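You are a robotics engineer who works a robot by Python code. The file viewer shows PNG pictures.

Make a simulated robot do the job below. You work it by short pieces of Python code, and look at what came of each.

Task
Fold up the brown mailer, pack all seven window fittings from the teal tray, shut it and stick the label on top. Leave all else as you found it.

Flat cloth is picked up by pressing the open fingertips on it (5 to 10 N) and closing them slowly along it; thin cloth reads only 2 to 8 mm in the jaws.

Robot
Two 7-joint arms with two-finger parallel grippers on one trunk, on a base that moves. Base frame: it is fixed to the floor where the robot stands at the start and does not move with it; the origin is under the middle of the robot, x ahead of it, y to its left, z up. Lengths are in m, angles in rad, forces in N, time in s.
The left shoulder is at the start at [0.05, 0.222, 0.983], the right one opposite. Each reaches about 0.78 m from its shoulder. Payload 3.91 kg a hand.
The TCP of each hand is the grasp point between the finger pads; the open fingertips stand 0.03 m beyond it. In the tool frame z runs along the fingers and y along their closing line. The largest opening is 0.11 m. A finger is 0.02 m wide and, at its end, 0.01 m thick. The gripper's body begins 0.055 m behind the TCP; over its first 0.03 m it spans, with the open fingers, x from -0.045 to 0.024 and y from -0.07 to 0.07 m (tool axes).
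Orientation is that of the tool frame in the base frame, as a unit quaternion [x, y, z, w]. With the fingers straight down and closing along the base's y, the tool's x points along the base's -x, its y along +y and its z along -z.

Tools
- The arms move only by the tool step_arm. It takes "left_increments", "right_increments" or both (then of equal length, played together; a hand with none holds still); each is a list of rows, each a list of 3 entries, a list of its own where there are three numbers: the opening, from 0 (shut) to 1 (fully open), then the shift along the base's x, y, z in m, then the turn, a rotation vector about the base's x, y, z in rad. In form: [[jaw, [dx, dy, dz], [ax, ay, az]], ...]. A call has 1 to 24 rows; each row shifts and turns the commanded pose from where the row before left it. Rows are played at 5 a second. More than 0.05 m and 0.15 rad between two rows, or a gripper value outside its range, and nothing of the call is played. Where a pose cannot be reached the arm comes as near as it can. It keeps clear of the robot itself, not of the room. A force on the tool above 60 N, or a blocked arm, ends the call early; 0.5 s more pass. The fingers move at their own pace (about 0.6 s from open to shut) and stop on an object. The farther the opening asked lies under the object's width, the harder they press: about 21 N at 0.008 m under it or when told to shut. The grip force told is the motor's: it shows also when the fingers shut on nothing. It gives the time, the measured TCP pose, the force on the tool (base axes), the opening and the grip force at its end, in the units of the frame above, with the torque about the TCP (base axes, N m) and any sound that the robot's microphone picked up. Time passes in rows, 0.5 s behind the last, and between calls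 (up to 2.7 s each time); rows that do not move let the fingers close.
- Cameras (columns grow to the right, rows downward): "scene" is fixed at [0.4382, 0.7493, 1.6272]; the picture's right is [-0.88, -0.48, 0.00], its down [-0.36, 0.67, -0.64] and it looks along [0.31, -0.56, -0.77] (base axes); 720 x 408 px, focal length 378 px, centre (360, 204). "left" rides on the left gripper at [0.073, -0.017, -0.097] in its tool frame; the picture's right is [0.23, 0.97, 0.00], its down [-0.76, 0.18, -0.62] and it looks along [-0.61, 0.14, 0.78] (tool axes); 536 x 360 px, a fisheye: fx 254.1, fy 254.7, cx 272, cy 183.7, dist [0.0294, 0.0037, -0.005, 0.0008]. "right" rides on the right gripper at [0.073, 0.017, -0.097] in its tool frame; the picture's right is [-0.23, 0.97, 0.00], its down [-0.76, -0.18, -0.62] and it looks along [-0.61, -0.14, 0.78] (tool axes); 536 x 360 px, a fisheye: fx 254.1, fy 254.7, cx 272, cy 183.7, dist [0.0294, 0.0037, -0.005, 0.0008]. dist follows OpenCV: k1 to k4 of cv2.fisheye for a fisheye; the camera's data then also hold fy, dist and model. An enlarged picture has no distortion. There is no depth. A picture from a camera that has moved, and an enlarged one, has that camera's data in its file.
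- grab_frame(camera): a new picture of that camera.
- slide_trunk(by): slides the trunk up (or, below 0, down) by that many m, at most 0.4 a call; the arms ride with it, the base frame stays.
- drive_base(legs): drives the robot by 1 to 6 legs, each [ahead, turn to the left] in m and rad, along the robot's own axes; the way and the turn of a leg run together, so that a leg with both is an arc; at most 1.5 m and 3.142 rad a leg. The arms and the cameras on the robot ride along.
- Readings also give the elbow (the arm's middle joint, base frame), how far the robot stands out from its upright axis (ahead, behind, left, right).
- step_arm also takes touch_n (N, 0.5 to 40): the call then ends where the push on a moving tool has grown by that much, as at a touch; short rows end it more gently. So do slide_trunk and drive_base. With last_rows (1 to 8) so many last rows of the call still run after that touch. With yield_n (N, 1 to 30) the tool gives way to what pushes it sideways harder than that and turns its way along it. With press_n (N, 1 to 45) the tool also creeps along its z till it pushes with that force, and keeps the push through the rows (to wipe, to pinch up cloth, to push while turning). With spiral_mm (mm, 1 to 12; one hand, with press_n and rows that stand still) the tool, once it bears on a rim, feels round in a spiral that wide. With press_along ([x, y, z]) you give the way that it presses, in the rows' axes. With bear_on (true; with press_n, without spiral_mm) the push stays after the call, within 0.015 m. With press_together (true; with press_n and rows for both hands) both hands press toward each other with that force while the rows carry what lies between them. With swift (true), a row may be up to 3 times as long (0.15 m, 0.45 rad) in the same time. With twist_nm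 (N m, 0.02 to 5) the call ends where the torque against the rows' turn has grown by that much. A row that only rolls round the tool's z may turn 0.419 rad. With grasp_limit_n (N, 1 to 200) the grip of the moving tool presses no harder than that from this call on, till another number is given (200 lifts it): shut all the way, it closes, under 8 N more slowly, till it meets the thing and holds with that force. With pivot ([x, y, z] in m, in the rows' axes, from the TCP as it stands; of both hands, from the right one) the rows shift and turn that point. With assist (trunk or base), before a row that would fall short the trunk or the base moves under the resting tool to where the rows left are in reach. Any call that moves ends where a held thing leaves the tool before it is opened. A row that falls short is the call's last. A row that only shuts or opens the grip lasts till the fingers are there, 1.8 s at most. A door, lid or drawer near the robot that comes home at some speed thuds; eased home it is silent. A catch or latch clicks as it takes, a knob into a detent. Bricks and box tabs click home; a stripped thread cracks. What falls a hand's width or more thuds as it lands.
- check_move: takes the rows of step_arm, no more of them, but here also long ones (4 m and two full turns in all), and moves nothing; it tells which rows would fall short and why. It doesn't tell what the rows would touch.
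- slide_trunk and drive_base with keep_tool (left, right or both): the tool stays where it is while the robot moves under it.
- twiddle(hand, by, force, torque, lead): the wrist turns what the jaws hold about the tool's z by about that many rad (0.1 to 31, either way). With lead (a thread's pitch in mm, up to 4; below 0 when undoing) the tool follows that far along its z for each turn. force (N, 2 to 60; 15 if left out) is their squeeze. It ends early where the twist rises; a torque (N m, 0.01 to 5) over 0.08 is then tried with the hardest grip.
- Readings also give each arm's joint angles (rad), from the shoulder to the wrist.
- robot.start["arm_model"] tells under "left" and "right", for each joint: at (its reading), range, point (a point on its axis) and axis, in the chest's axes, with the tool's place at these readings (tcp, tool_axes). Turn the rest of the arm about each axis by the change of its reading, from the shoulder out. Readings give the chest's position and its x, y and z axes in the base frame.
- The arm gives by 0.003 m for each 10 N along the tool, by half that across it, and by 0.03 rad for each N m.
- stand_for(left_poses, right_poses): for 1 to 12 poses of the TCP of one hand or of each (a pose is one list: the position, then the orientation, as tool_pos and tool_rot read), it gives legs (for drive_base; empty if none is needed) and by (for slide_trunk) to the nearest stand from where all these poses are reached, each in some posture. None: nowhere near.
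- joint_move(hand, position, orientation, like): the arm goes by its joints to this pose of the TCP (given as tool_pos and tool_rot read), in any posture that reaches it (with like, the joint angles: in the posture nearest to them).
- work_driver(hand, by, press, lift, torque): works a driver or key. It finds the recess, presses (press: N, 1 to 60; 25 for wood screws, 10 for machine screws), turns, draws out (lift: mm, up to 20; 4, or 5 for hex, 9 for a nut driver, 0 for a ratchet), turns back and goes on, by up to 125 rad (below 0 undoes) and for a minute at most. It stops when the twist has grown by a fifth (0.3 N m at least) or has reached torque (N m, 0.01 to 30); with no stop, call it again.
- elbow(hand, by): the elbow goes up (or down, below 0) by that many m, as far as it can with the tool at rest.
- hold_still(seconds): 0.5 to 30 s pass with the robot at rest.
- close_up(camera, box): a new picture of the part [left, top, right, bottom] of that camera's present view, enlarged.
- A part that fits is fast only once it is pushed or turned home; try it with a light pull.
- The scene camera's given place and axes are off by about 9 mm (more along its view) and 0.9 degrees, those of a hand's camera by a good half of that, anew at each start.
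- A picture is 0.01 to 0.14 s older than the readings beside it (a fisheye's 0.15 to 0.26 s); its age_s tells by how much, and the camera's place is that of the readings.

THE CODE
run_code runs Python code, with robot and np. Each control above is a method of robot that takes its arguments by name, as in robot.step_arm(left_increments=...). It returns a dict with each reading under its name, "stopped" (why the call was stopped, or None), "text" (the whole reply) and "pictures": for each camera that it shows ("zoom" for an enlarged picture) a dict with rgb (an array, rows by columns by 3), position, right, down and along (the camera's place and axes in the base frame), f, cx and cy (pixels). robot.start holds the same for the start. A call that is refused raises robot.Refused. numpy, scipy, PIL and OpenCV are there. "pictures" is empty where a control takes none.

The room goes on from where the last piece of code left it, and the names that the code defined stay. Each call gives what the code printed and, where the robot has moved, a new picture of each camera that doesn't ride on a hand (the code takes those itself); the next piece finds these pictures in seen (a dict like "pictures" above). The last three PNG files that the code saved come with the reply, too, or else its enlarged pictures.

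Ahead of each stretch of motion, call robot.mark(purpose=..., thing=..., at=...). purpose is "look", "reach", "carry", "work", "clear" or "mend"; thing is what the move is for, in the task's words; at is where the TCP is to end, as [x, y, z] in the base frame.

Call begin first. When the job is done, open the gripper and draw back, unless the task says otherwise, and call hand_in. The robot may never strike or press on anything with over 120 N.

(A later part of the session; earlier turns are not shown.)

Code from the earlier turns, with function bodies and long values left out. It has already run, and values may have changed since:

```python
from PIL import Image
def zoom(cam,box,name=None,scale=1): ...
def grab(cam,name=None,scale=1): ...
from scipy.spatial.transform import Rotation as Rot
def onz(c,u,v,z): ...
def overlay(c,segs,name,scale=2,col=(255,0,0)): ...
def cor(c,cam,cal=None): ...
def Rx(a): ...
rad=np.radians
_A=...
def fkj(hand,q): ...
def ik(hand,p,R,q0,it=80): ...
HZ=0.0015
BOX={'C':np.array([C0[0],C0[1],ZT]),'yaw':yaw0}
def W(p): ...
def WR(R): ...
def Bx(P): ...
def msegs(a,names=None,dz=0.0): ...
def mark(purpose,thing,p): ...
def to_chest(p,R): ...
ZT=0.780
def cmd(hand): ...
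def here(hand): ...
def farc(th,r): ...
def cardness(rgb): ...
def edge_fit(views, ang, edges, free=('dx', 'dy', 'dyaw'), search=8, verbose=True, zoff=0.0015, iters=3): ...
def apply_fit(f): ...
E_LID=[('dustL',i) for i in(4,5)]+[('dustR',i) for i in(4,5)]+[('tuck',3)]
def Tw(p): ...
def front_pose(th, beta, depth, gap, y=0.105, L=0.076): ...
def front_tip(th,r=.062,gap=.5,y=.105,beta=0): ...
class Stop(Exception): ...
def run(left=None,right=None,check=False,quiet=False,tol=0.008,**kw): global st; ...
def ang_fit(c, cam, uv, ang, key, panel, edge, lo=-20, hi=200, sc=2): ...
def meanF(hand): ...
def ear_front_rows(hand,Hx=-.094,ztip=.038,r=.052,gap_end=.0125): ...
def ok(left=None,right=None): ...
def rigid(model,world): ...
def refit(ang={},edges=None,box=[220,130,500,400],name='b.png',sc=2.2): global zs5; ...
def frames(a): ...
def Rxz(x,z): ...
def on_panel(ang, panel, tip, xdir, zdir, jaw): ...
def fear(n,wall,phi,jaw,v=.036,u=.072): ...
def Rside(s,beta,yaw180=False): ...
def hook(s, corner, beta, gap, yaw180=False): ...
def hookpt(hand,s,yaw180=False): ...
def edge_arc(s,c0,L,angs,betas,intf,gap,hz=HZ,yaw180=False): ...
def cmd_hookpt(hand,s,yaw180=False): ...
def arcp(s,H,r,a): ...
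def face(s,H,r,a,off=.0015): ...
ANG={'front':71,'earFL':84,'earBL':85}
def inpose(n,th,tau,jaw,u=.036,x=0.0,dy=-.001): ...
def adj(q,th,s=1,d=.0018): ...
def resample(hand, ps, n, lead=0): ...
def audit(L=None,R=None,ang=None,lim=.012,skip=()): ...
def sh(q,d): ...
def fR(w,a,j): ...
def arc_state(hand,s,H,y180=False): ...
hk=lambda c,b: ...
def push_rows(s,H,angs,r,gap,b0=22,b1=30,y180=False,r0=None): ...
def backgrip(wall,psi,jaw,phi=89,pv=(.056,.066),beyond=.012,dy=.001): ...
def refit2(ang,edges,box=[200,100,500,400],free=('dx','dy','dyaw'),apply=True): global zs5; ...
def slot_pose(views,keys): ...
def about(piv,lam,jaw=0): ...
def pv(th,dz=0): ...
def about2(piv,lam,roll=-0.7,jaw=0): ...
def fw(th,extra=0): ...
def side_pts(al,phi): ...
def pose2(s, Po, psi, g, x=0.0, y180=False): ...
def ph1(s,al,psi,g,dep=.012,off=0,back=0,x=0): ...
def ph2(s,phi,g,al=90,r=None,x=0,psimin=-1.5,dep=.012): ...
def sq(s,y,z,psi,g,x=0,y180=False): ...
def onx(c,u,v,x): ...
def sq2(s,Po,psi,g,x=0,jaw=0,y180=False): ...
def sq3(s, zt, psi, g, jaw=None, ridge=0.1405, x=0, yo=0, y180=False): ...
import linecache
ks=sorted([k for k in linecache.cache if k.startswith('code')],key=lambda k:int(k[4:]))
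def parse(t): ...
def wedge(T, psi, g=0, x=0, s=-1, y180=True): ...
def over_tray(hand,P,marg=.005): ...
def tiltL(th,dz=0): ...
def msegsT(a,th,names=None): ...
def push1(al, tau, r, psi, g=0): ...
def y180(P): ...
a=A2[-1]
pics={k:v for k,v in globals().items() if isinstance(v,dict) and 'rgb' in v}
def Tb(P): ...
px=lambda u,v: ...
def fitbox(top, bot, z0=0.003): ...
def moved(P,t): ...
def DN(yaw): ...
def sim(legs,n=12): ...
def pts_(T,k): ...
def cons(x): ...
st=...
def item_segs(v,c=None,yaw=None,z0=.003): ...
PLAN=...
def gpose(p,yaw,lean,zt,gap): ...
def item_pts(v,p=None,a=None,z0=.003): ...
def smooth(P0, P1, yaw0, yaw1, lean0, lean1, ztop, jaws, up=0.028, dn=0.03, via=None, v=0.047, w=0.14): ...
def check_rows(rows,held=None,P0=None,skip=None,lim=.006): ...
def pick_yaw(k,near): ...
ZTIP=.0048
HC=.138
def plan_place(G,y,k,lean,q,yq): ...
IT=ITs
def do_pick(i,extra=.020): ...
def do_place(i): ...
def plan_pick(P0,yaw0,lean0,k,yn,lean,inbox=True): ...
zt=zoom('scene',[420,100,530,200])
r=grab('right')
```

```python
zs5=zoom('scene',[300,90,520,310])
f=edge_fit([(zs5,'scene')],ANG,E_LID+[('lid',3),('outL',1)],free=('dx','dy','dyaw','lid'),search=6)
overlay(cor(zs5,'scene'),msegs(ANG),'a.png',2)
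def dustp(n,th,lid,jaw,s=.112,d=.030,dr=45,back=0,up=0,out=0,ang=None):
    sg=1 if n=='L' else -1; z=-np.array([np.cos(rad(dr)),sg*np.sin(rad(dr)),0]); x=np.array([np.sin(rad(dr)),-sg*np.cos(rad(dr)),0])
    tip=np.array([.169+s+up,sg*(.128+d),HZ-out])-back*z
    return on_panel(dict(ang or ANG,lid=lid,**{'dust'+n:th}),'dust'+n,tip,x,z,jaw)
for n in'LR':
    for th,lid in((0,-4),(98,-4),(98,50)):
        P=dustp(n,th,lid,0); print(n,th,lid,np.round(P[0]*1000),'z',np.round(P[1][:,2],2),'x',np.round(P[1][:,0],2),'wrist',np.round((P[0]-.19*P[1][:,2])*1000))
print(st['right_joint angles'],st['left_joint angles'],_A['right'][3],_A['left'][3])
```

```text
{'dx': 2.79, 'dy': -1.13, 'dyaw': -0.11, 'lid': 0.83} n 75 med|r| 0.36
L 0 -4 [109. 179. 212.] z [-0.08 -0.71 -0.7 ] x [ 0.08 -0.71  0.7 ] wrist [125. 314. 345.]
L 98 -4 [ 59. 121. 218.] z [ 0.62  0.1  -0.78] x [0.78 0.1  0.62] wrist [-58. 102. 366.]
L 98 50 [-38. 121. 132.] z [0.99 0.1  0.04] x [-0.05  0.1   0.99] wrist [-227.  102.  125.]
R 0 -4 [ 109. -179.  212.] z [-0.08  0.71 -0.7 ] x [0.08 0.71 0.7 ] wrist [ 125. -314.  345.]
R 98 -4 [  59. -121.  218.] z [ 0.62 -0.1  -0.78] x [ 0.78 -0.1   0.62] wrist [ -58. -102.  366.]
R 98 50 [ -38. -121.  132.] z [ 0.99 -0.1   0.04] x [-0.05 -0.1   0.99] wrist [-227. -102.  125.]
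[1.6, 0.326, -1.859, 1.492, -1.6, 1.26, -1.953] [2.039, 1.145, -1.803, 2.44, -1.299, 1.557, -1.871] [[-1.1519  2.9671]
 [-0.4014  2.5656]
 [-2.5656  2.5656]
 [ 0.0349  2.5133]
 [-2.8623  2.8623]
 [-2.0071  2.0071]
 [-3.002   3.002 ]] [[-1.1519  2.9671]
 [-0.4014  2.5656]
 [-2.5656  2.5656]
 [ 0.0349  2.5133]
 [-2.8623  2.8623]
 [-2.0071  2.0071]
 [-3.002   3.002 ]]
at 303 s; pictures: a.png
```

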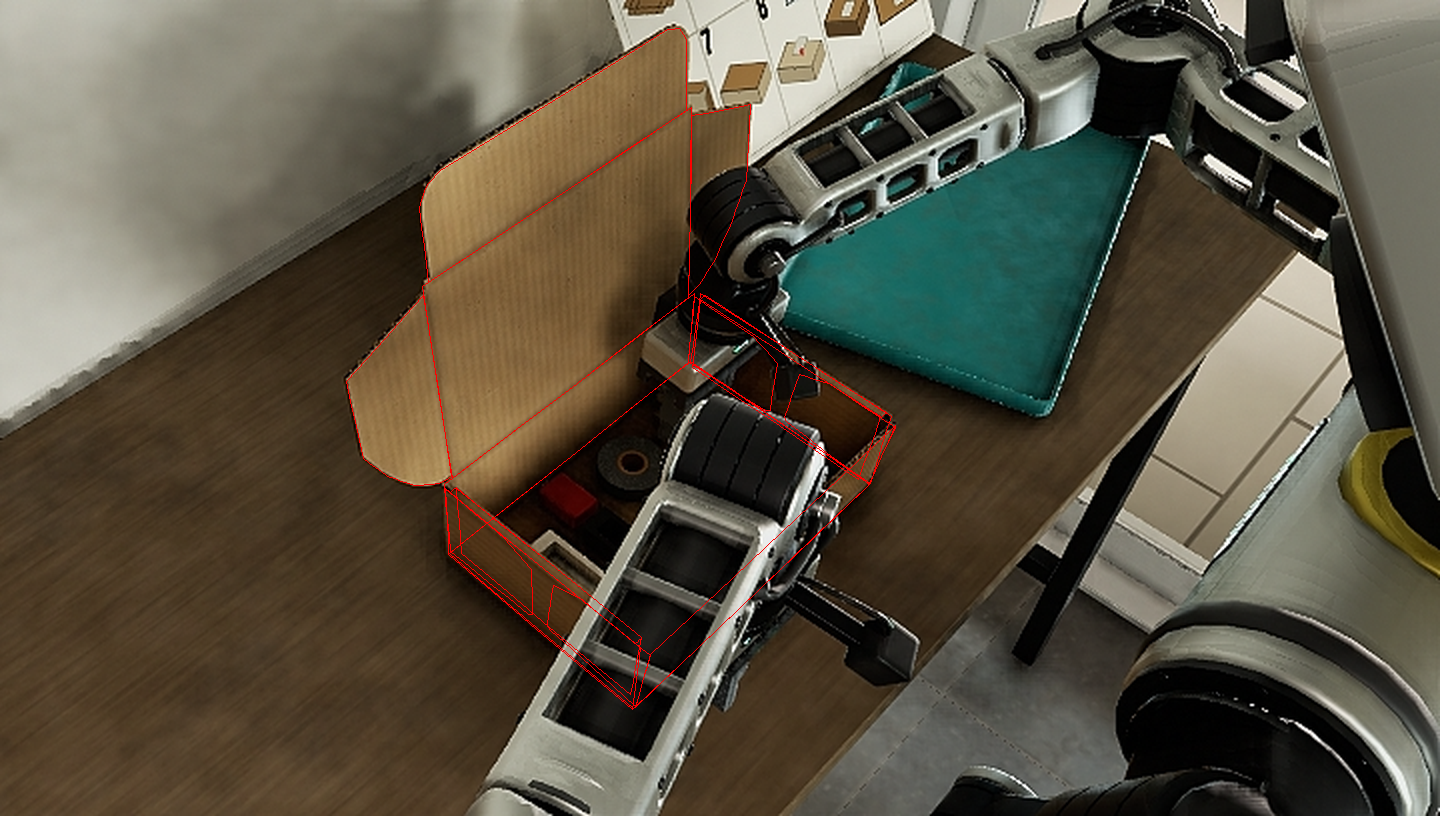

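```python
from scipy.interpolate import BSpline
def glide(hand,vias,end,jaws=None,v=.047,w=.14,r0=0,r1=0,start=None,Rvia=None,n=None,v0=.012,v1=.005):
    # B-spline through control points, geodesic turn between r0 from the start and r1 before the end
    a=start or here(hand); ctrl=np.array([a[0]]+list(vias)+[end[0]],float); k=min(2,len(ctrl)-1); m=len(ctrl)
    S=BSpline(np.r_[[0]*k,np.linspace(0,1,m-k+1),[1]*k],ctrl,k)(np.linspace(0,1,400)); s=np.r_[0,np.cumsum(np.linalg.norm(np.diff(S,axis=0),axis=1))]
    fr=np.clip((s-r0)/max(s[-1]-r0-r1,1e-6),0,1); Rs=[a[1]]+(Rvia or [])+[end[1]]
    ws=[Rot.from_matrix(Rs[i+1]@Rs[i].T).as_rotvec() for i in range(len(Rs)-1)]; cum=np.r_[0,np.cumsum([np.linalg.norm(x) for x in ws])]; th=fr*cum[-1]
    def Rat(t):
        i=min(np.searchsorted(cum,t,side='right')-1,len(ws)-1); return Rot.from_rotvec(ws[i]*((t-cum[i])/max(cum[i+1]-cum[i],1e-9))).as_matrix()@Rs[i]
    vv=np.minimum(v,np.minimum(np.sqrt(v0**2+2*.014*s),np.sqrt(v1**2+2*.010*(s[-1]-s))))
    T=np.r_[0,np.cumsum(np.maximum(np.diff(s)/((vv[1:]+vv[:-1])/2),np.diff(th)/w))]; N=max(n or 0,int(np.ceil(T[-1]))); out=[]; jaws=jaws or (a[2],end[2],.3)
    for i in range(1,N+1):
        x=np.interp(T[-1]*i/N,T,np.arange(400)); I=lambda A:np.interp(x,np.arange(400),A)
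        out.append((np.array([I(S[:,j]) for j in range(3)]),Rat(I(th)),jaws[0] if I(s)/s[-1]<jaws[2] else jaws[1]))
    return out
LID0=-3.9; JO=.026/.11; JL=.0052/.11
eR=dustp('R',0,LID0,JO); eL=dustp('L',0,LID0,JO); p=cmd('right')[0]
vR=[p+[0,0,.045],[.032,-.085,.135],[.030,-.185,.215],dustp('R',0,LID0,0,back=.085,out=-.035)[0],dustp('R',0,LID0,0,back=.075)[0],dustp('R',0,LID0,0,back=.04)[0]]
vL=[[-.06,.22,.215],dustp('L',0,LID0,0,back=.085,out=-.035)[0],dustp('L',0,LID0,0,back=.075)[0],dustp('L',0,LID0,0,back=.04)[0]]
AR=glide('right',vR,eR,r0=.085,r1=.075); AL=glide('left',vL,eL,r1=.075,n=len(AR)); print(len(AR),len(AL))
audit(AL,AR,ANG,lim=.010)
ths=np.linspace(0,98,14)[1:]; BL=[dustp('L',t,LID0,JL) for t in ths]; BR=[dustp('R',t,LID0,JL) for t in ths]
audit(BL,BR,[dict(ANG,dustL=t,dustR=t) for t in ths],lim=.012,skip=('dustL','dustR'))
lids=np.linspace(LID0,50.5,9)[1:]; CL=[dustp('L',96,t,0) for t in lids]; CR=[dustp('R',96,t,0) for t in lids]
audit(CL,CR,[dict(ANG,dustL=96,dustR=96,lid=t) for t in lids],lim=.012,skip=('dustL','dustR'))
try: ok(AL+BL+CL,AR+BR+CR); print('ok')
except Stop as e: print(e)
```

```text
19 19
 hands: 199mm Lrail-Rcam row 1
 hands: 106mm Lbody-Rbody row 12
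 row 7 L ['front:blk:6', 'earFL:blk:7'] R ['front:blk:6', 'earFR:blk:7']
 hands: 115mm Lbody-Rbody row 0
left hand would fall short: row 19, 20 (row 19: joint 3, 4, 5 at its end (1 is at the shoulder); short by 0.008 m and 0.052 rad; another posture of the arm reaches the last pose; with assist the robot looks for a place from which the rows are in reach)
right hand would fall short: row 20 (row 20: joint 3, 6 at its end (1 is at the shoulder); short by 0.014 m and 0.105 rad; another posture of the arm reaches the last pose; with assist the robot looks for a place from which the rows are in reach)
at 303 s; pictures: scene
```

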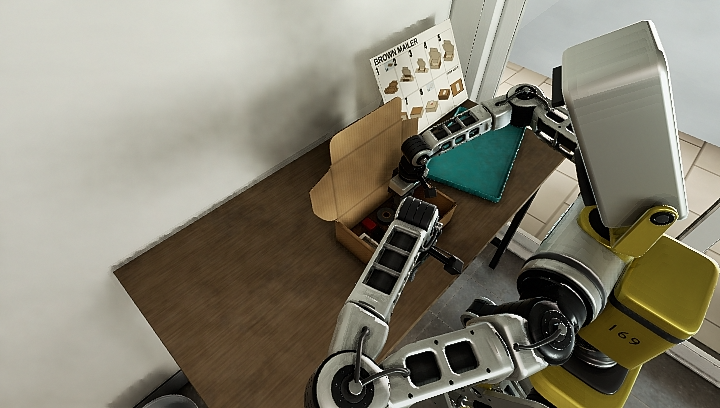

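```python
def margin(hand,q): rg=_A[hand][3]; m=np.minimum(q-rg[:,0],rg[:,1]-q); return m.min(),int(m.argmin())+1
def follow(hand,rows,dz=0,dx=0,q0=None,verbose=False):
    q=np.array(q0 if q0 is not None else st[hand+'_joint angles']); rg=_A[hand][3]; worst=(9,0,0); mid=rg.mean(1); half=(rg[:,1]-rg[:,0])/2
    for i,P in enumerate(rows):
        p,R=to_chest(P[0]-[dx,0,dz],P[1])
        for it in range(4):
            q,e,Pn=ik(hand,p,R,q,it=30); J=fkj(hand,q)[3]; nv=np.linalg.svd(J)[2][-1]; g=((q-mid)/half)**9/half
            if it<3: q=q-nv*np.clip(nv@g*.3,-.05,.05)
        m,j=margin(hand,q)
        if e>1e-3: m=-e
        if m<worst[0]: worst=(round(float(m),3),j,i)
        if verbose: print(i,np.round(q,2),round(e*1000,1))
    return worst,q
def seqs(dr,s,lend):
    o={}
    for n,hd,A_ in(('L','left',AL),('R','right',AR)):
        o[hd]=A_[:12:2]+[dustp(n,t,LID0,0,s=s,dr=dr) for t in(0,0,25,50,75,98)]+[dustp(n,96,t,0,s=s,dr=dr) for t in np.linspace(LID0,lend,7)[1:]]
    return o
for dr,s in((45,.112),(38,.098),(32,.095)):
    o=seqs(dr,s,50)
    for dz in(-.08,0,.08,.15):
        print(dr,dz,[follow(h,o[h],dz)[0] for h in o])
    try: ok(o['left'],o['right']); print('  robot: ok')
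    except Stop as e: print('  robot:',str(e)[:330].replace('\n',' '))
```

```text
45 -0.08 [(-0.03, 4, 16), (0.015, 6, 17)]
45 0 [(-0.049, 3, 17), (-0.032, 3, 17)]
45 0.08 [(-0.074, 3, 17), (-0.055, 3, 17)]
45 0.15 [(-0.088, 3, 17), (-0.068, 3, 17)]
  robot: left hand would fall short: row 17, 18 (row 17: joint 3, 4, 5 at its end (1 is at the shoulder); short by 0.017 m and 0.105 rad; another posture of the arm reaches the last pose; with assist the robot looks for a place from which the rows are in reach) right hand would fall short: row 18 (row 18: joint 3, 6 at its end (1 is at t
38 -0.08 [(-0.022, 4, 16), (0.06, 4, 16)]
38 0 [(-0.03, 3, 17), (-0.005, 3, 17)]
38 0.08 [(-0.054, 3, 17), (-0.029, 3, 17)]
38 0.15 [(-0.071, 3, 17), (-0.048, 3, 17)]
  robot: left hand would fall short: row 17, 18 (row 17: joint 3, 5 at its end (1 is at the shoulder); short by 0.008 m and 0.07 rad; another posture of the arm reaches the last pose; with assist the robot looks for a place from which the rows are in reach)
32 -0.08 [(-0.025, 4, 17), (0.05, 4, 17)]
32 0 [(-0.021, 3, 17), (0.048, 3, 17)]
32 0.08 [(-0.044, 3, 17), (-0.017, 3, 17)]
32 0.15 [(-0.062, 3, 17), (-0.038, 3, 17)]
  robot: left hand would fall short: row 18 (row 18: joint 3, 5 at its end (1 is at the shoulder); short by 0.02 m and 0.14 rad; another posture of the arm reaches the last pose; with assist the robot looks for a place from which the rows are in reach)
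at 303 s; pictures: scene
```

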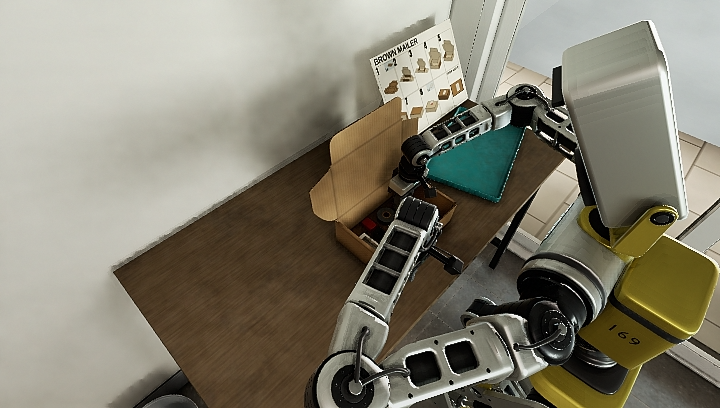

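```python
def sh_(P,dx,dy=0): return (P[0]+[dx,dy,0],P[1],P[2])
def seqs(dr,s,lend,DX,DY=0):
    o={}
    for n,hd,A_ in(('L','left',AL),('R','right',AR)):
        ls=np.linspace(LID0,lend,7)[1:]
        o[hd]=A_[:12:2]+[dustp(n,t,LID0,0,s=s,dr=dr) for t in(0,0,25,50,75,98)]+[sh_(dustp(n,96,t,0,s=s,dr=dr),DX*(i+1)/6,DY*(i+1)/6) for i,t in enumerate(ls)]+[sh_(dustp(n,92,lend,0,s=s,dr=dr,up=.045,back=.02),DX,DY)]
    return o
for dr,s in((42,.105),(36,.098)):
  for DX in(.04,.065,.09):
    o=seqs(dr,s,50,DX)
    print(dr,DX,[(dz,[follow(h,o[h],dz)[0][:2] for h in o]) for dz in(-.10,-.05,0)])
    try: ok(o['left'],o['right']); print('  robot: ok')
    except Stop as e: print('  robot:',str(e)[:200].replace('\n',' '))
```

```text
42 0.04 [(-0.1, [(-0.057, 4), (-0.022, 4)]), (-0.05, [(-0.036, 3), (-0.007, 4)]), (0, [(-0.037, 3), (-0.016, 3)])]
  robot: left hand would fall short: row 17, 18, 19 (row 17: joint 3, 5 at its end (1 is at the shoulder); short by 0.013 m and 0.105 rad; another posture of the arm reaches the last pose; with assist the robo
42 0.065 [(-0.1, [(-0.032, 3), (-0.003, 4)]), (-0.05, [(-0.026, 3), (0.018, 5)]), (0, [(-0.039, 3), (-0.013, 3)])]
  robot: left hand would fall short: row 17, 18, 19 (row 17: joint 3, 5 at its end (1 is at the shoulder); short by 0.013 m and 0.105 rad; another posture of the arm reaches the last pose; with assist the robo
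42 0.09 [(-0.1, [(-0.016, 3), (0.066, 3)]), (-0.05, [(-0.028, 3), (-0.003, 3)]), (0, [(-0.04, 3), (-0.016, 3)])]
  robot: left hand would fall short: row 17, 18, 19 (row 17: joint 3, 5 at its end (1 is at the shoulder); short by 0.013 m and 0.105 rad; another posture of the arm reaches the last pose; with assist the robo
36 0.04 [(-0.1, [(-0.057, 4), (-0.021, 4)]), (-0.05, [(-0.041, 3), (-0.011, 4)]), (0, [(-0.029, 3), (-0.003, 3)])]
  robot: left hand would fall short: row 17, 18, 19 (row 17: joint 3, 5 at its end (1 is at the shoulder); short by 0.005 m and 0.035 rad; the last pose is in reach with the trunk moved by 0.05 m; with assist 
36 0.065 [(-0.1, [(-0.031, 4), (0.03, 4)]), (-0.05, [(-0.02, 3), (0.061, 4)]), (0, [(-0.031, 3), (-0.006, 3)])]
  robot: left hand would fall short: row 17, 18, 19 (row 17: joint 3, 5 at its end (1 is at the shoulder); short by 0.005 m and 0.035 rad; another posture of the arm reaches the last pose; with assist the robo
36 0.09 [(-0.1, [(-0.007, 3), (0.079, 5)]), (-0.05, [(-0.02, 3), (0.044, 5)]), (0, [(-0.031, 3), (-0.008, 3)])]
  robot: left hand would fall short: row 17, 18, 19 (row 17: joint 3, 5 at its end (1 is at the shoulder); short by 0.005 m and 0.035 rad; another posture of the arm reaches the last pose; with assist the robo
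at 303 s; pictures: scene
```

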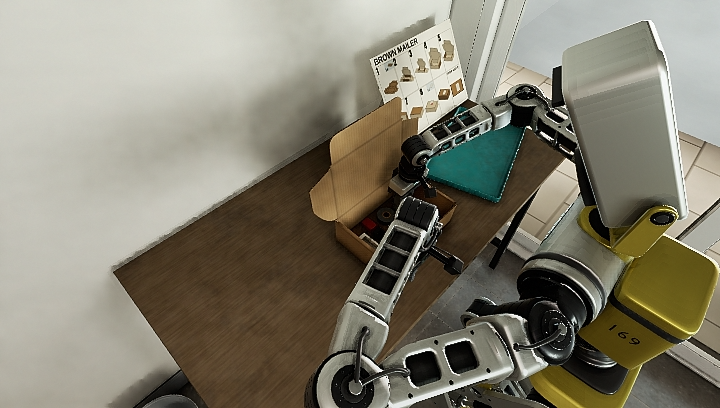

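```python
def tuckp(n,lid,th,jaw,d=.0445,ov=.022,back=0,inc=0,ang=None):
    sg=1 if n=='L' else -1; z=np.array([np.sin(rad(inc)),-sg*np.cos(rad(inc)),0]); x=np.array([-np.cos(rad(inc)),-sg*np.sin(rad(inc)),0])
    tip=np.array([.342+d,sg*(.122-ov),HZ])-back*z
    return on_panel(dict(ang or ANG,lid=lid,tuck=th),'tuck',tip,x,z,jaw)
def seqs(dr,s,d,lend,DX):
    o={}
    for n,hd,A_ in(('L','left',AL),('R','right',AR)):
        ls=np.linspace(LID0,lend,5)[1:]
        o[hd]=A_[2:10:3]+[dustp(n,t,LID0,0,s=s,d=d,dr=dr) for t in(0,33,66,98)]+[sh_(dustp(n,96,t,0,s=s,d=d,dr=dr),DX*(i+1)/4) for i,t in enumerate(ls)]+[sh_(dustp(n,92,lend,0,s=s,d=d,dr=dr,back=.042),DX)]
    a=o['right'][-1]; b=sh_(tuckp('R',lend,0,0,back=.05),DX); mid=(np.array([-.07+DX,-.20,.21]),Rx(rad(35))@DN(-180),0)
    o['right']+=[mid,b,sh_(tuckp('R',lend,0,0),DX),sh_(tuckp('R',lend,47,0),DX),sh_(tuckp('R',lend+5,94,0),DX),sh_(tuckp('R',74,94,0),DX),sh_(tuckp('R',74,94,0,back=.04),DX)]
    return o
for dr,s,d,lend in((18,.120,.033,46),(18,.120,.033,40),(12,.120,.035,42)):
  for DX in(0,.04):
    o=seqs(dr,s,d,lend,DX)
    print(dr,lend,DX,[(dz,[follow(h,o[h],dz)[0] for h in o]) for dz in(-.05,0)])
    try: ok(o['left'],o['right']); print('  robot: ok')
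    except Stop as e: print('  robot:',str(e)[:420].replace('\n',' '))
follow('right',o['right'],verbose=True)
```

```text
18 46 0 [(-0.05, [(-0.07, 4, 11), (-0.031, 4, 11)]), (0, [(-0.07, 4, 11), (-0.031, 4, 11)])]
  robot: left hand would fall short: row 11, 12, 13, 14, 15, 16, 17, 18, 19 (row 11: joint 4 at its end (1 is at the shoulder); short by 0.014 m and 0.087 rad; the last pose is in reach with the trunk moved by 0.15 m; with assist the robot looks for a place from which the rows are in reach) right hand would fall short: row 12, 13 (row 12: joint 4 at its end (1 is at the shoulder); short by 0.024 m and 0.035 rad; another postu
18 46 0.04 [(-0.05, [(-0.028, 4, 11), (0.031, 4, 11)]), (0, [(-0.027, 4, 11), (0.035, 4, 11)])]
  robot: left hand would fall short: row 12, 13, 14, 15, 16, 17, 18, 19 (row 12: joint 4 at its end (1 is at the shoulder); short by 0.015 m and 0.017 rad; the last pose is in reach with the trunk moved by 0.1 m; with assist the robot looks for a place from which the rows are in reach)
18 40 0 [(-0.05, [(-0.037, 4, 11), (-0.009, 4, 11)]), (0, [(-0.048, 4, 11), (-0.016, 4, 11)])]
  robot: left hand would fall short: row 12, 13, 14, 15, 16, 17, 18, 19 (row 12: joint 4 at its end (1 is at the shoulder); short by 0.039 m and 0.07 rad; the last pose is in reach with the trunk moved by -0.15 m; with assist the robot looks for a place from which the rows are in reach) right hand would fall short: row 12, 13 (row 12: joint 4 at its end (1 is at the shoulder); short by 0.007 m and 0.017 rad; another posture o
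18 40 0.04 [(-0.05, [(0.037, 4, 11), (0.117, 4, 11)]), (0, [(-0.005, 4, 11), (0.095, 4, 11)])]
  robot: ok
12 42 0 [(-0.05, [(-0.027, 4, 11), (-0.001, 4, 11)]), (0, [(-0.04, 4, 11), (-0.011, 4, 11)])]
  robot: left hand would fall short: row 12, 13, 14, 15, 16, 17, 18, 19 (row 12: joint 4 at its end (1 is at the shoulder); short by 0.035 m and 0.052 rad; the last pose is in reach with the trunk moved by -0.1 m; with assist the robot looks for a place from which the rows are in reach)
12 42 0.04 [(-0.05, [(0.068, 4, 11), (0.145, 4, 11)]), (0, [(0.037, 4, 11), (0.117, 4, 11)])]
  robot: ok
0 [ 1.75  0.39 -1.77  1.57 -1.46  1.41 -1.94] 0.2
1 [ 1.78  0.54 -1.69  1.53 -1.24  1.49 -1.77] 0.1
2 [ 1.8   0.69 -1.64  1.46 -1.04  1.54 -1.6 ] 0.0
3 [ 1.88  0.4  -1.79  0.98 -1.04  1.63 -0.97] 0.0
4 [ 1.98  0.49 -1.87  1.27 -1.07  1.48 -0.26] 0.0
5 [ 2.08  0.46 -1.95  1.4  -1.11  1.4   0.44] 0.0
6 [ 2.13  0.33 -2.03  1.38 -1.09  1.42  1.04] 0.0
7 [ 2.21  0.43 -2.06  1.68 -1.29  1.23  1.24] 0.0
8 [ 2.27  0.46 -2.12  1.93 -1.56  1.11  1.52] 0.1
9 [ 2.28  0.46 -2.19  2.14 -1.91  1.09  1.87] 0.1
10 [ 2.2   0.42 -2.24  2.28 -2.3   1.23  2.19] 0.1
11 [ 2.28  0.46 -2.17  2.4  -2.21  1.28  2.13] 0.1
12 [ 2.18  1.04 -2.1   1.91 -0.81  1.08  0.64] 0.1
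13 [ 1.71  1.14 -1.92  1.75  0.18  0.98  0.6 ] 0.0
14 [ 1.68  1.04 -1.89  1.8   0.21  0.84  0.58] 0.0
15 [ 1.46  1.09 -1.71  1.85  0.09  0.81 -0.23] 0.0
16 [ 1.19  1.05 -1.51  1.77 -0.04  0.84 -1.15] 0.0
17 [ 0.92  1.01 -1.42  1.72 -0.1   0.86 -1.78] 0.0
18 [ 0.91  1.09 -1.41  1.68 -0.09  0.98 -1.79] 0.0
at 303 s; pictures: scene
```

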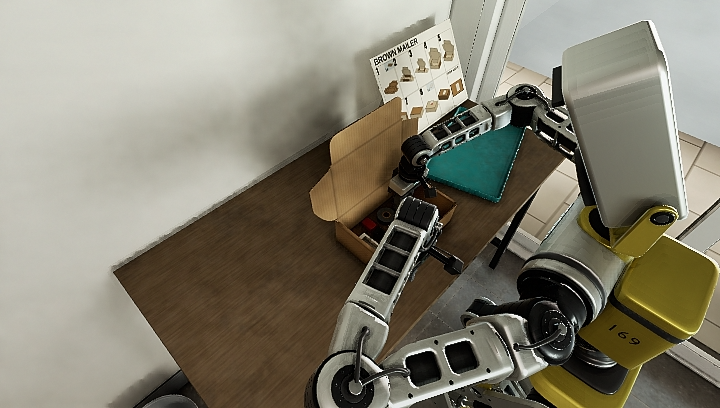

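```python
lab=np.array(Image.open('label.png').convert('RGB').resize((720,408),Image.LANCZOS)).astype(float)
print({k:round(np.abs(v['rgb']-lab).mean(),1) for k,v in pics.items() if v['rgb'].shape==(408,720,3)})
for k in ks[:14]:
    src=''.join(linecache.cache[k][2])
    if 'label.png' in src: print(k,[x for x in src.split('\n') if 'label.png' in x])
```

```text
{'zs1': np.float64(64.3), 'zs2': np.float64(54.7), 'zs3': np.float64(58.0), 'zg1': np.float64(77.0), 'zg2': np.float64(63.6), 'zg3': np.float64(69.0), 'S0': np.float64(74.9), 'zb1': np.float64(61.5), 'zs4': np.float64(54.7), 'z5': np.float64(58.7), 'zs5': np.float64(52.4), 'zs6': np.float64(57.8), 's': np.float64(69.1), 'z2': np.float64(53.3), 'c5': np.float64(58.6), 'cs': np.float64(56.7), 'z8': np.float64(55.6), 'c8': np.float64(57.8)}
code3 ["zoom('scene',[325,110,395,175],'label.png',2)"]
at 303 s; pictures: none, as the robot has not moved
```

```python
ZLB=dict(zoom('scene',[325,110,395,175])); ZLB['rgb']=lab.astype(np.uint8); CLB=cor(ZLB,'scene')
P2=lambda u,v,z:Bx(onz(CLB,u/2,v/2,ZT+z))
b1=P2(694,718,0); b2=P2(396,528,0); b3=P2(992,506,0); print('bottom',np.round(b1*1000),np.round(b2*1000),np.round(b3*1000))
for h in(.06,.065,.07,.075): print(h,np.round(P2(694,510,h)*1000),np.round(P2(387,322,h)*1000),np.round(P2(1006,298,h)*1000))
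for h in(.068,.072):
    C=[P2(u,v,h) for u,v in((851,528),(1054,387),(723,185),(517,316))]; print('label',h,np.round(np.array(C)[:,:2]*1000,1).tolist(),[round(np.linalg.norm(C[i]-C[i-1])*1000,1) for i in range(4)])
    print(' bar',np.round(P2(724,489,h-.002)*1000),np.round(P2(742,503,h-.002)*1000),np.round(P2(1007,320,h-.002)*1000))
zr=zoom('right',[0,220,120,360],'a.png',1.5); l=grab('left','b.png',2)
```

```text
bottom [ 250. -107.    0.] [ 357. -102.    0.] [ 251. -222.    0.]
0.06 [ 259. -115.   60.] [ 366. -110.   60.] [ 260. -232.   60.]
0.065 [ 255. -111.   65.] [ 362. -106.   65.] [ 256. -227.   65.]
0.07 [ 251. -107.   70.] [ 357. -102.   70.] [ 252. -222.   70.]
0.075 [ 247. -103.   75.] [352. -98.  75.] [ 248. -218.   75.]
label 0.068 [[221.1, -131.1], [221.5, -206.7], [337.9, -205.8], [337.3, -129.3]] [np.float64(116.2), np.float64(75.6), np.float64(116.4), np.float64(76.5)]
 bar [ 255. -121.   66.] [ 248. -120.   66.] [ 249. -220.   66.]
label 0.072 [[218.1, -127.7], [218.5, -202.9], [334.3, -202.0], [333.7, -125.9]] [np.float64(115.6), np.float64(75.2), np.float64(115.8), np.float64(76.1)]
 bar [ 252. -118.   70.] [ 245. -117.   70.] [ 246. -216.   70.]
at 303 s; pictures: a.png, b.png
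```

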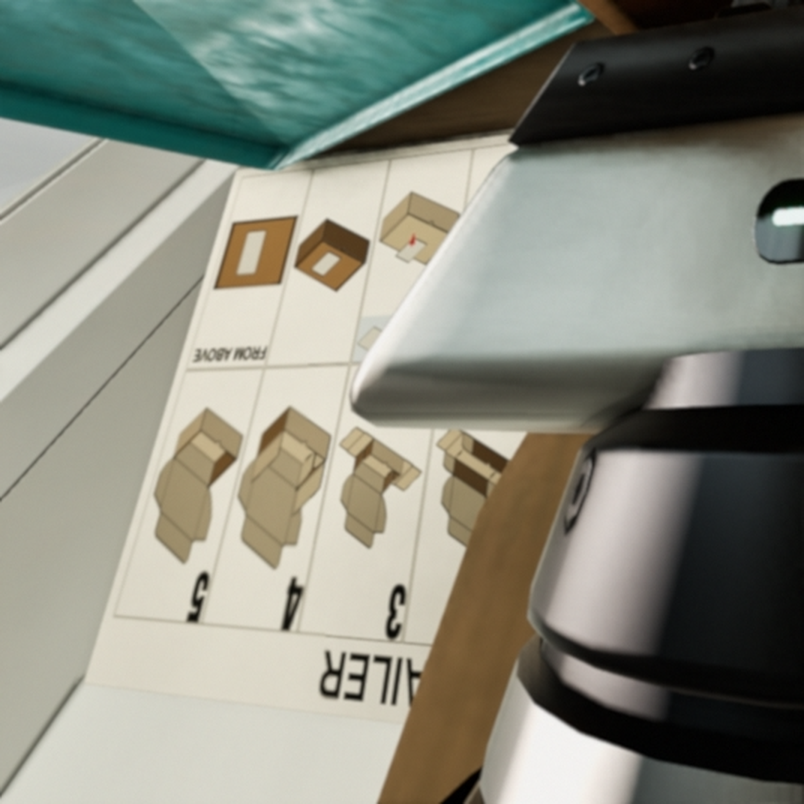

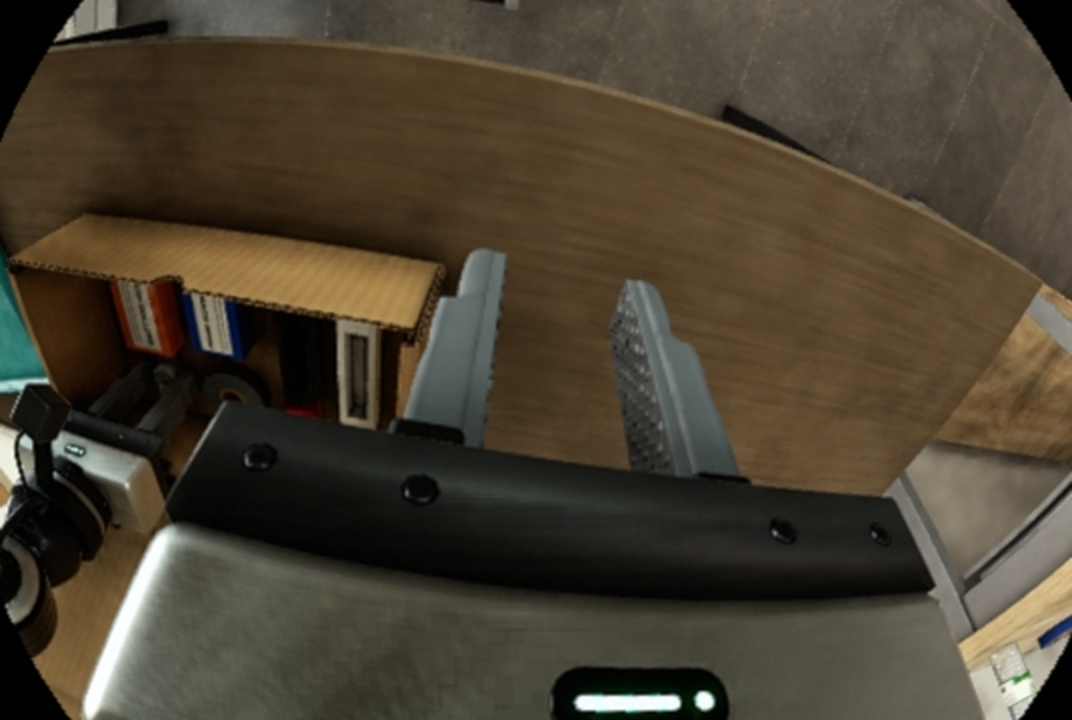

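```python
DK=dict(s=.120,d=.034,dr=16); DX=.055; LEND=43.5
dp=lambda n,th,lid,j,**k:dustp(n,th,lid,j,**{**DK,**k})
eR=dp('R',0,LID0,JO); eL=dp('L',0,LID0,JO); p=cmd('right')[0]
vR=[p+[0,0,.045],[.026,-.082,.135],[.020,-.150,.235],dp('R',0,LID0,0,back=.072,out=-.040)[0],dp('R',0,LID0,0,back=.066)[0],dp('R',0,LID0,0,back=.03)[0]]
vL=[[-.07,.20,.235],dp('L',0,LID0,0,back=.072,out=-.040)[0],dp('L',0,LID0,0,back=.066)[0],dp('L',0,LID0,0,back=.03)[0]]
AR=glide('right',vR,eR,r0=.085,r1=.06); AL=glide('left',vL,eL,r1=.06,n=len(AR)); print(len(AR),len(AL))
audit(AL,AR,ANG,lim=.012)
ths=np.linspace(0,98,14)[1:]; BL=[dp('L',t,LID0,JL) for t in ths]; BR=[dp('R',t,LID0,JL) for t in ths]
audit(BL,BR,[dict(ANG,dustL=t,dustR=t) for t in ths],lim=.014,skip=('dustL','dustR'))
lids=np.linspace(LID0,LEND,9)[1:]; CL=[dp('L',96,t,0) for t in lids]; CR=[dp('R',96,t,0) for t in lids]
audit(CL,CR,[dict(ANG,dustL=96,dustR=96,lid=t) for t in lids],lim=.014,skip=('dustL','dustR'))
CL=[sh_(P,DX*(i+1)/8) for i,P in enumerate(CL)]; CR=[sh_(P,DX*(i+1)/8) for i,P in enumerate(CR)]
try: ok(AL+BL+CL,AR+BR+CR); print('ok')
except Stop as e: print(e)
```

```text
18 18
 row 15 L ['dustL:tip:11'] R ['dustR:tip:11']
 row 16 L ['dustL:tip:11'] R ['dustR:tip:11']
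 row 17 L ['dustL:tip:11'] R ['dustR:tip:11']
 hands: 174mm Lcam-Rcam row 7
 hands: 118mm Lrail-Rrail row 12
 hands: 123mm Lrail-Rrail row 0
ok
at 303 s; pictures: scene
```

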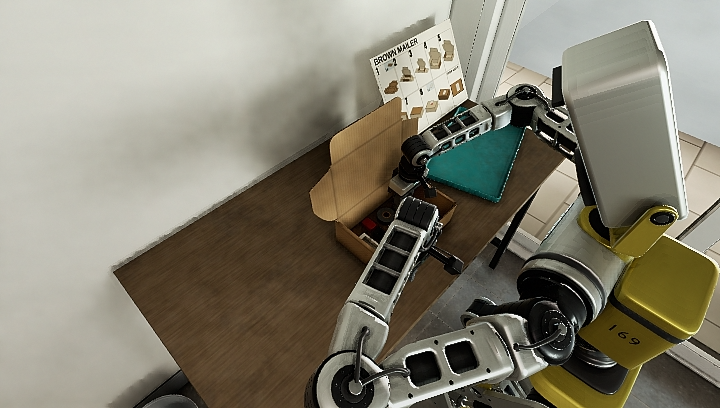

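```python
mark('reach','side flaps of the lid',eR[0])
run(left=AL,right=AR)
l=grab('left'); r=grab('right'); nm=['lid','tuck','dustL','dustR','back','topL','topR']
def osegs(c,a,names):
    S=[]
    for s_ in msegs(a,names):
        cur_=[]
        for P in s_:
            d=P-c['position']
            if d@c['along']>.25*np.linalg.norm(d): cur_.append(P)
            else:
                if len(cur_)>1: S.append(cur_)
                cur_=[]
        if len(cur_)>1: S.append(cur_)
    return S
def ov(pic,cam,a,name,sc=2,names=None): c=cor(pic,cam); overlay(c,osegs(c,a,names),name,sc)
ov(l,'left',ANG,'a.png',names=nm); ov(r,'right',ANG,'b.png',names=nm)
zs5=zoom('scene',[300,90,520,310]); ov(zs5,'scene',ANG,'c.png')
```

```text
t 307.1 stopped: None | base [-445.  -28.] chest z 1.0792
  left [110.9 170.1 227.8] z [-0.109 -0.272 -0.956] y [-0.994  0.002  0.112] F [-0.6 -0.6 -0.1] T [-0.01  0.02 -0.02] gap 0.0263 0.2
  right [ 110.7 -169.9  228.1] z [-0.109  0.275 -0.955] y [ 0.994 -0.002 -0.114] F [ 0.2 -0.5  0.1] T [-0.03  0.    0.01] gap 0.0256 0.0
   > left joints allow a turn about the tool's z of: [1.92, -4.363]
   > right joints allow a turn about the tool's z of: [4.189, -2.094]
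at 307 s; pictures: scene, a.png, b.png, c.png
```

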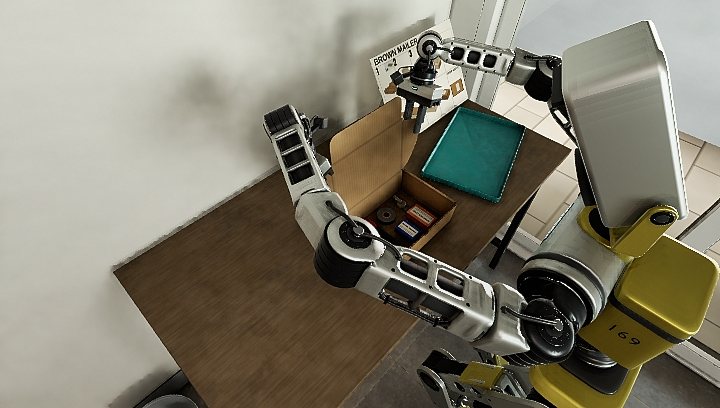

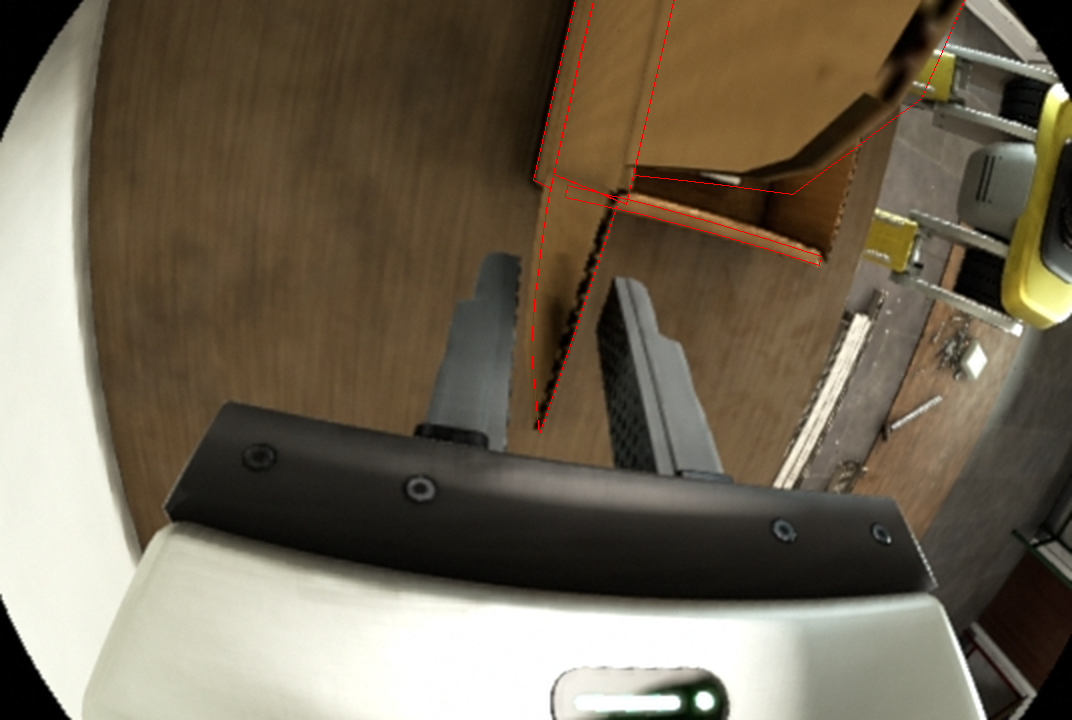

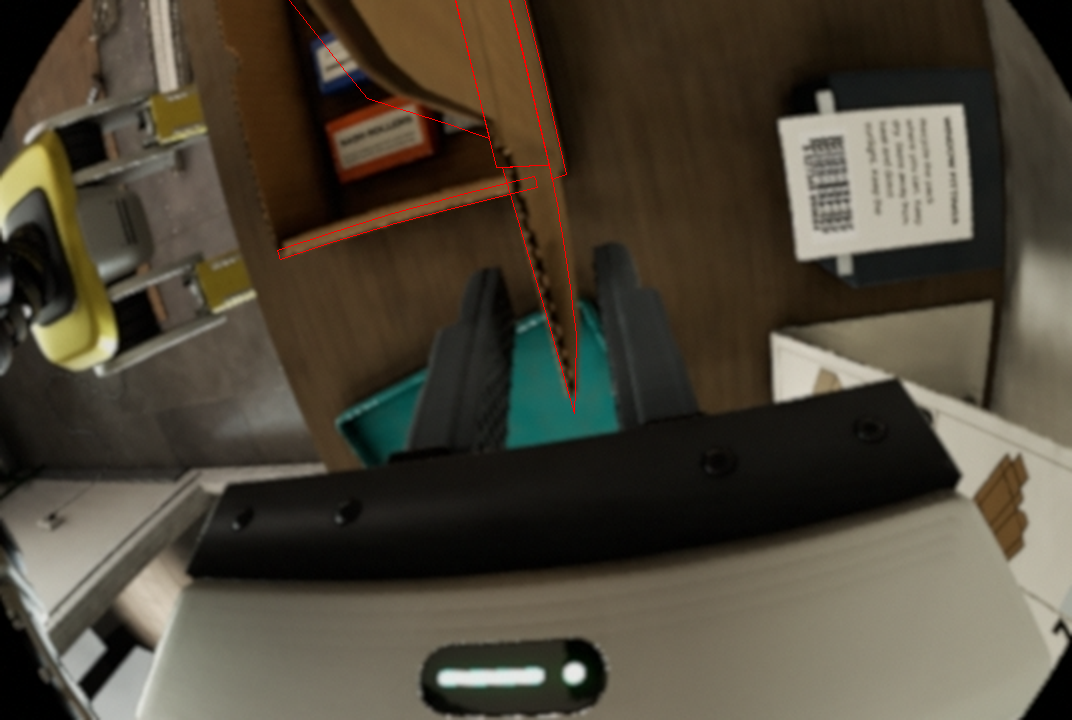

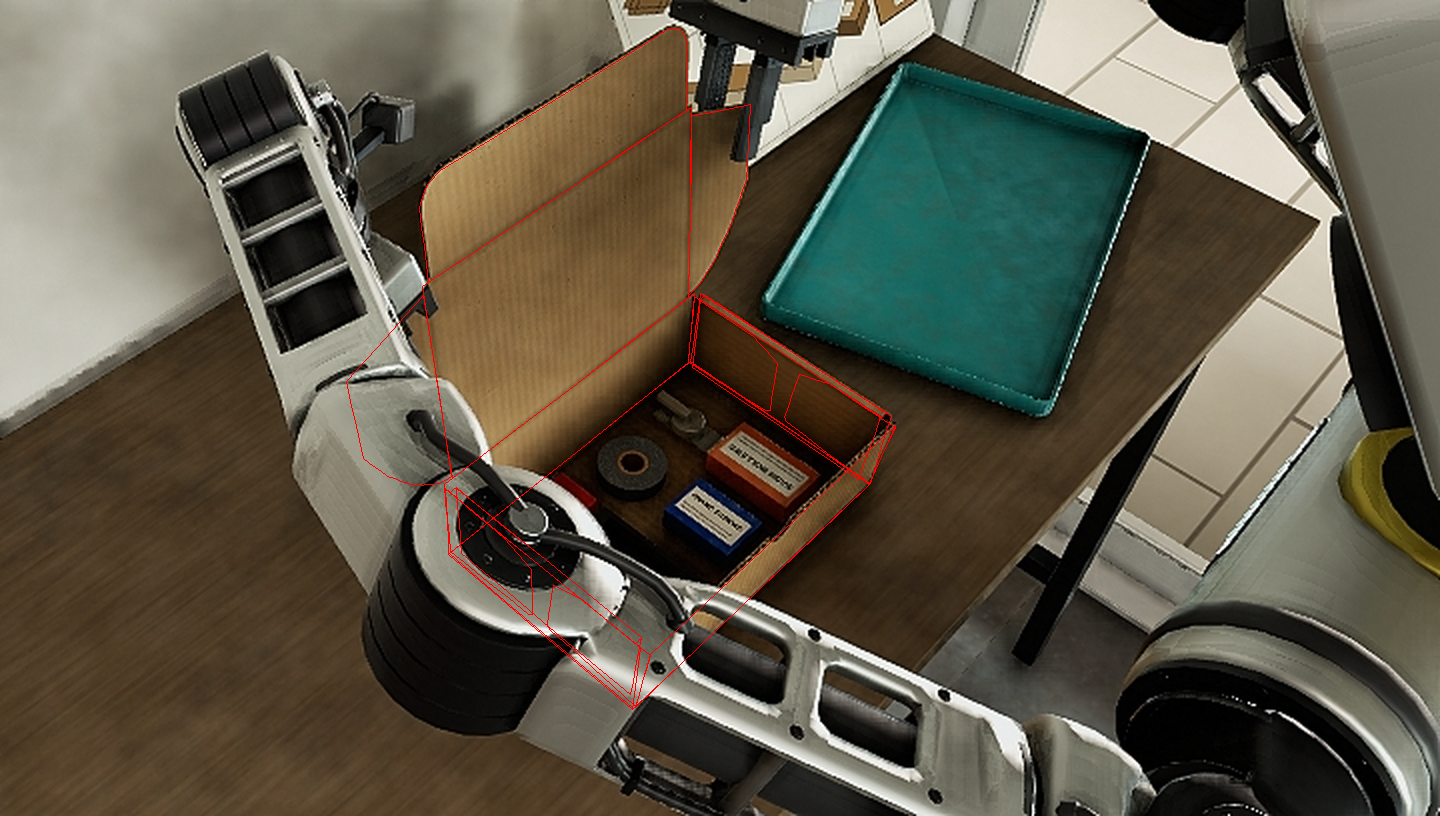

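```python
ZL2=zoom('right',[375,25,510,155],'c.png',1.8); CL2=cor(ZL2,'right')
B0L=[dp('L',0,LID0,JL)]; B0R=[dp('R',0,LID0,JL)]
mark('work','side flaps of the lid',BR[-1][0])
run(left=B0L+BL+[BL[-1]],right=B0R+BR+[BR[-1]])
l=grab('left'); r=grab('right'); a=dict(ANG,dustL=95,dustR=95)
ov(l,'left',a,'a.png',names=nm); ov(r,'right',a,'b.png',names=nm)
```

```text
t 309.9 stopped: stopped in row 11 (left hand): the held thing left the tool; the commanded pose is now the measured one | base [-445.  -28.] chest z 1.0789
  left [ 71.6 149.3 230.7] z [ 0.137 -0.12  -0.983] y [-0.434 -0.9    0.05 ] F [0.1 2.1 0.2] T [ 0.02 -0.03 -0.04] gap 0.0052 1.6
  right [  72.  -148.9  231.5] z [ 0.141  0.124 -0.982] y [ 0.429 -0.902 -0.052] F [ 0.4 -1.4  0. ] T [0.03 0.01 0.04] gap 0.0064 1.7
   > left joints allow a turn about the tool's z of: [3.316, -2.793]
   > right joints allow a turn about the tool's z of: [2.793, -3.491]
   > stopped in row 11 (left hand): the held thing left the tool; the commanded pose is now the measured one
Traceback (most recent call last):
  File "code157", line 4, in <module>
    run(left=B0L+BL+[BL[-1]],right=B0R+BR+[BR[-1]])
    ~~~^^^^^^^^^^^^^^^^^^^^^^^^^^^^^^^^^^^^^^^^^^^^
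  File "code32", line 26, in run
    if bad: brief(); raise Stop(bad)
                     ^^^^^^^^^^^^^^^
Stop: stopped in row 11 (left hand): the held thing left the tool; the commanded pose is now the measured one
at 310 s; pictures: scene, c.png
```

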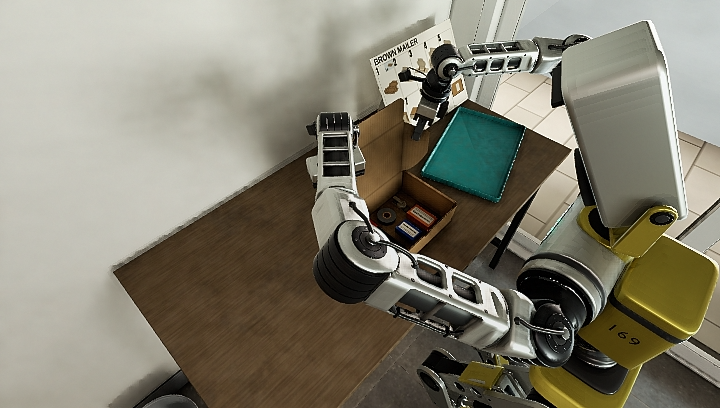

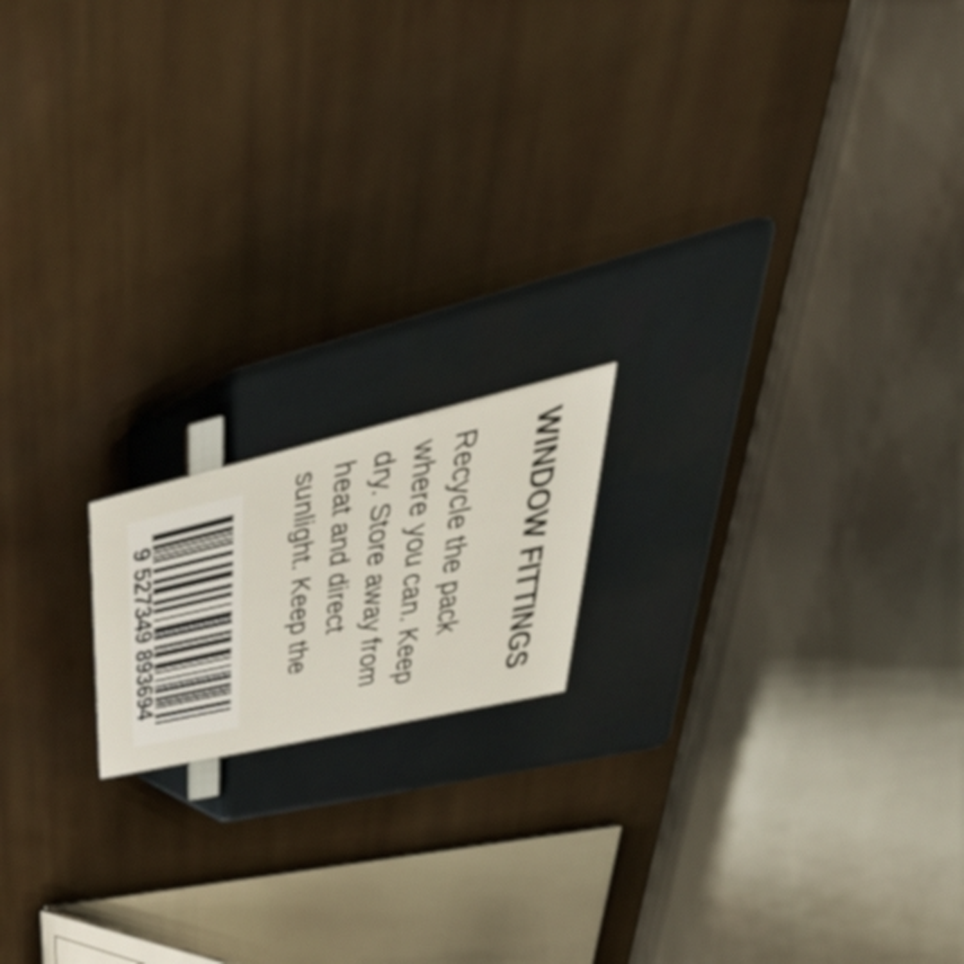

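```python
l=grab('left'); r=grab('right'); a=dict(ANG,dustL=62,dustR=62)
ov(l,'left',a,'a.png',names=nm); ov(r,'right',a,'b.png',names=nm)
zs5=zoom('scene',[300,90,520,310]); ov(zs5,'scene',a,'c.png'); print(st['text'][-400:])
```

```text
out the tool's z of: [2.793, -3.491]
trunk travel left (down, up): [-0.322, 0.161]
robot x, y, heading: [0.2064, 0.2162, -0.266]
stands out: [0.596, 0.293, 0.454, 0.426]
chest position: [0.2097, 0.2133, 1.0789]
chest axes: [[0.967, -0.2549, -0.0001], [0.2549, 0.967, -0.0001], [0.0002, 0.0, 1.0]]
stopped in row 11 (left hand): the held thing left the tool; the commanded pose is now the measured one
at 310 s; pictures: a.png, b.png, c.png
```

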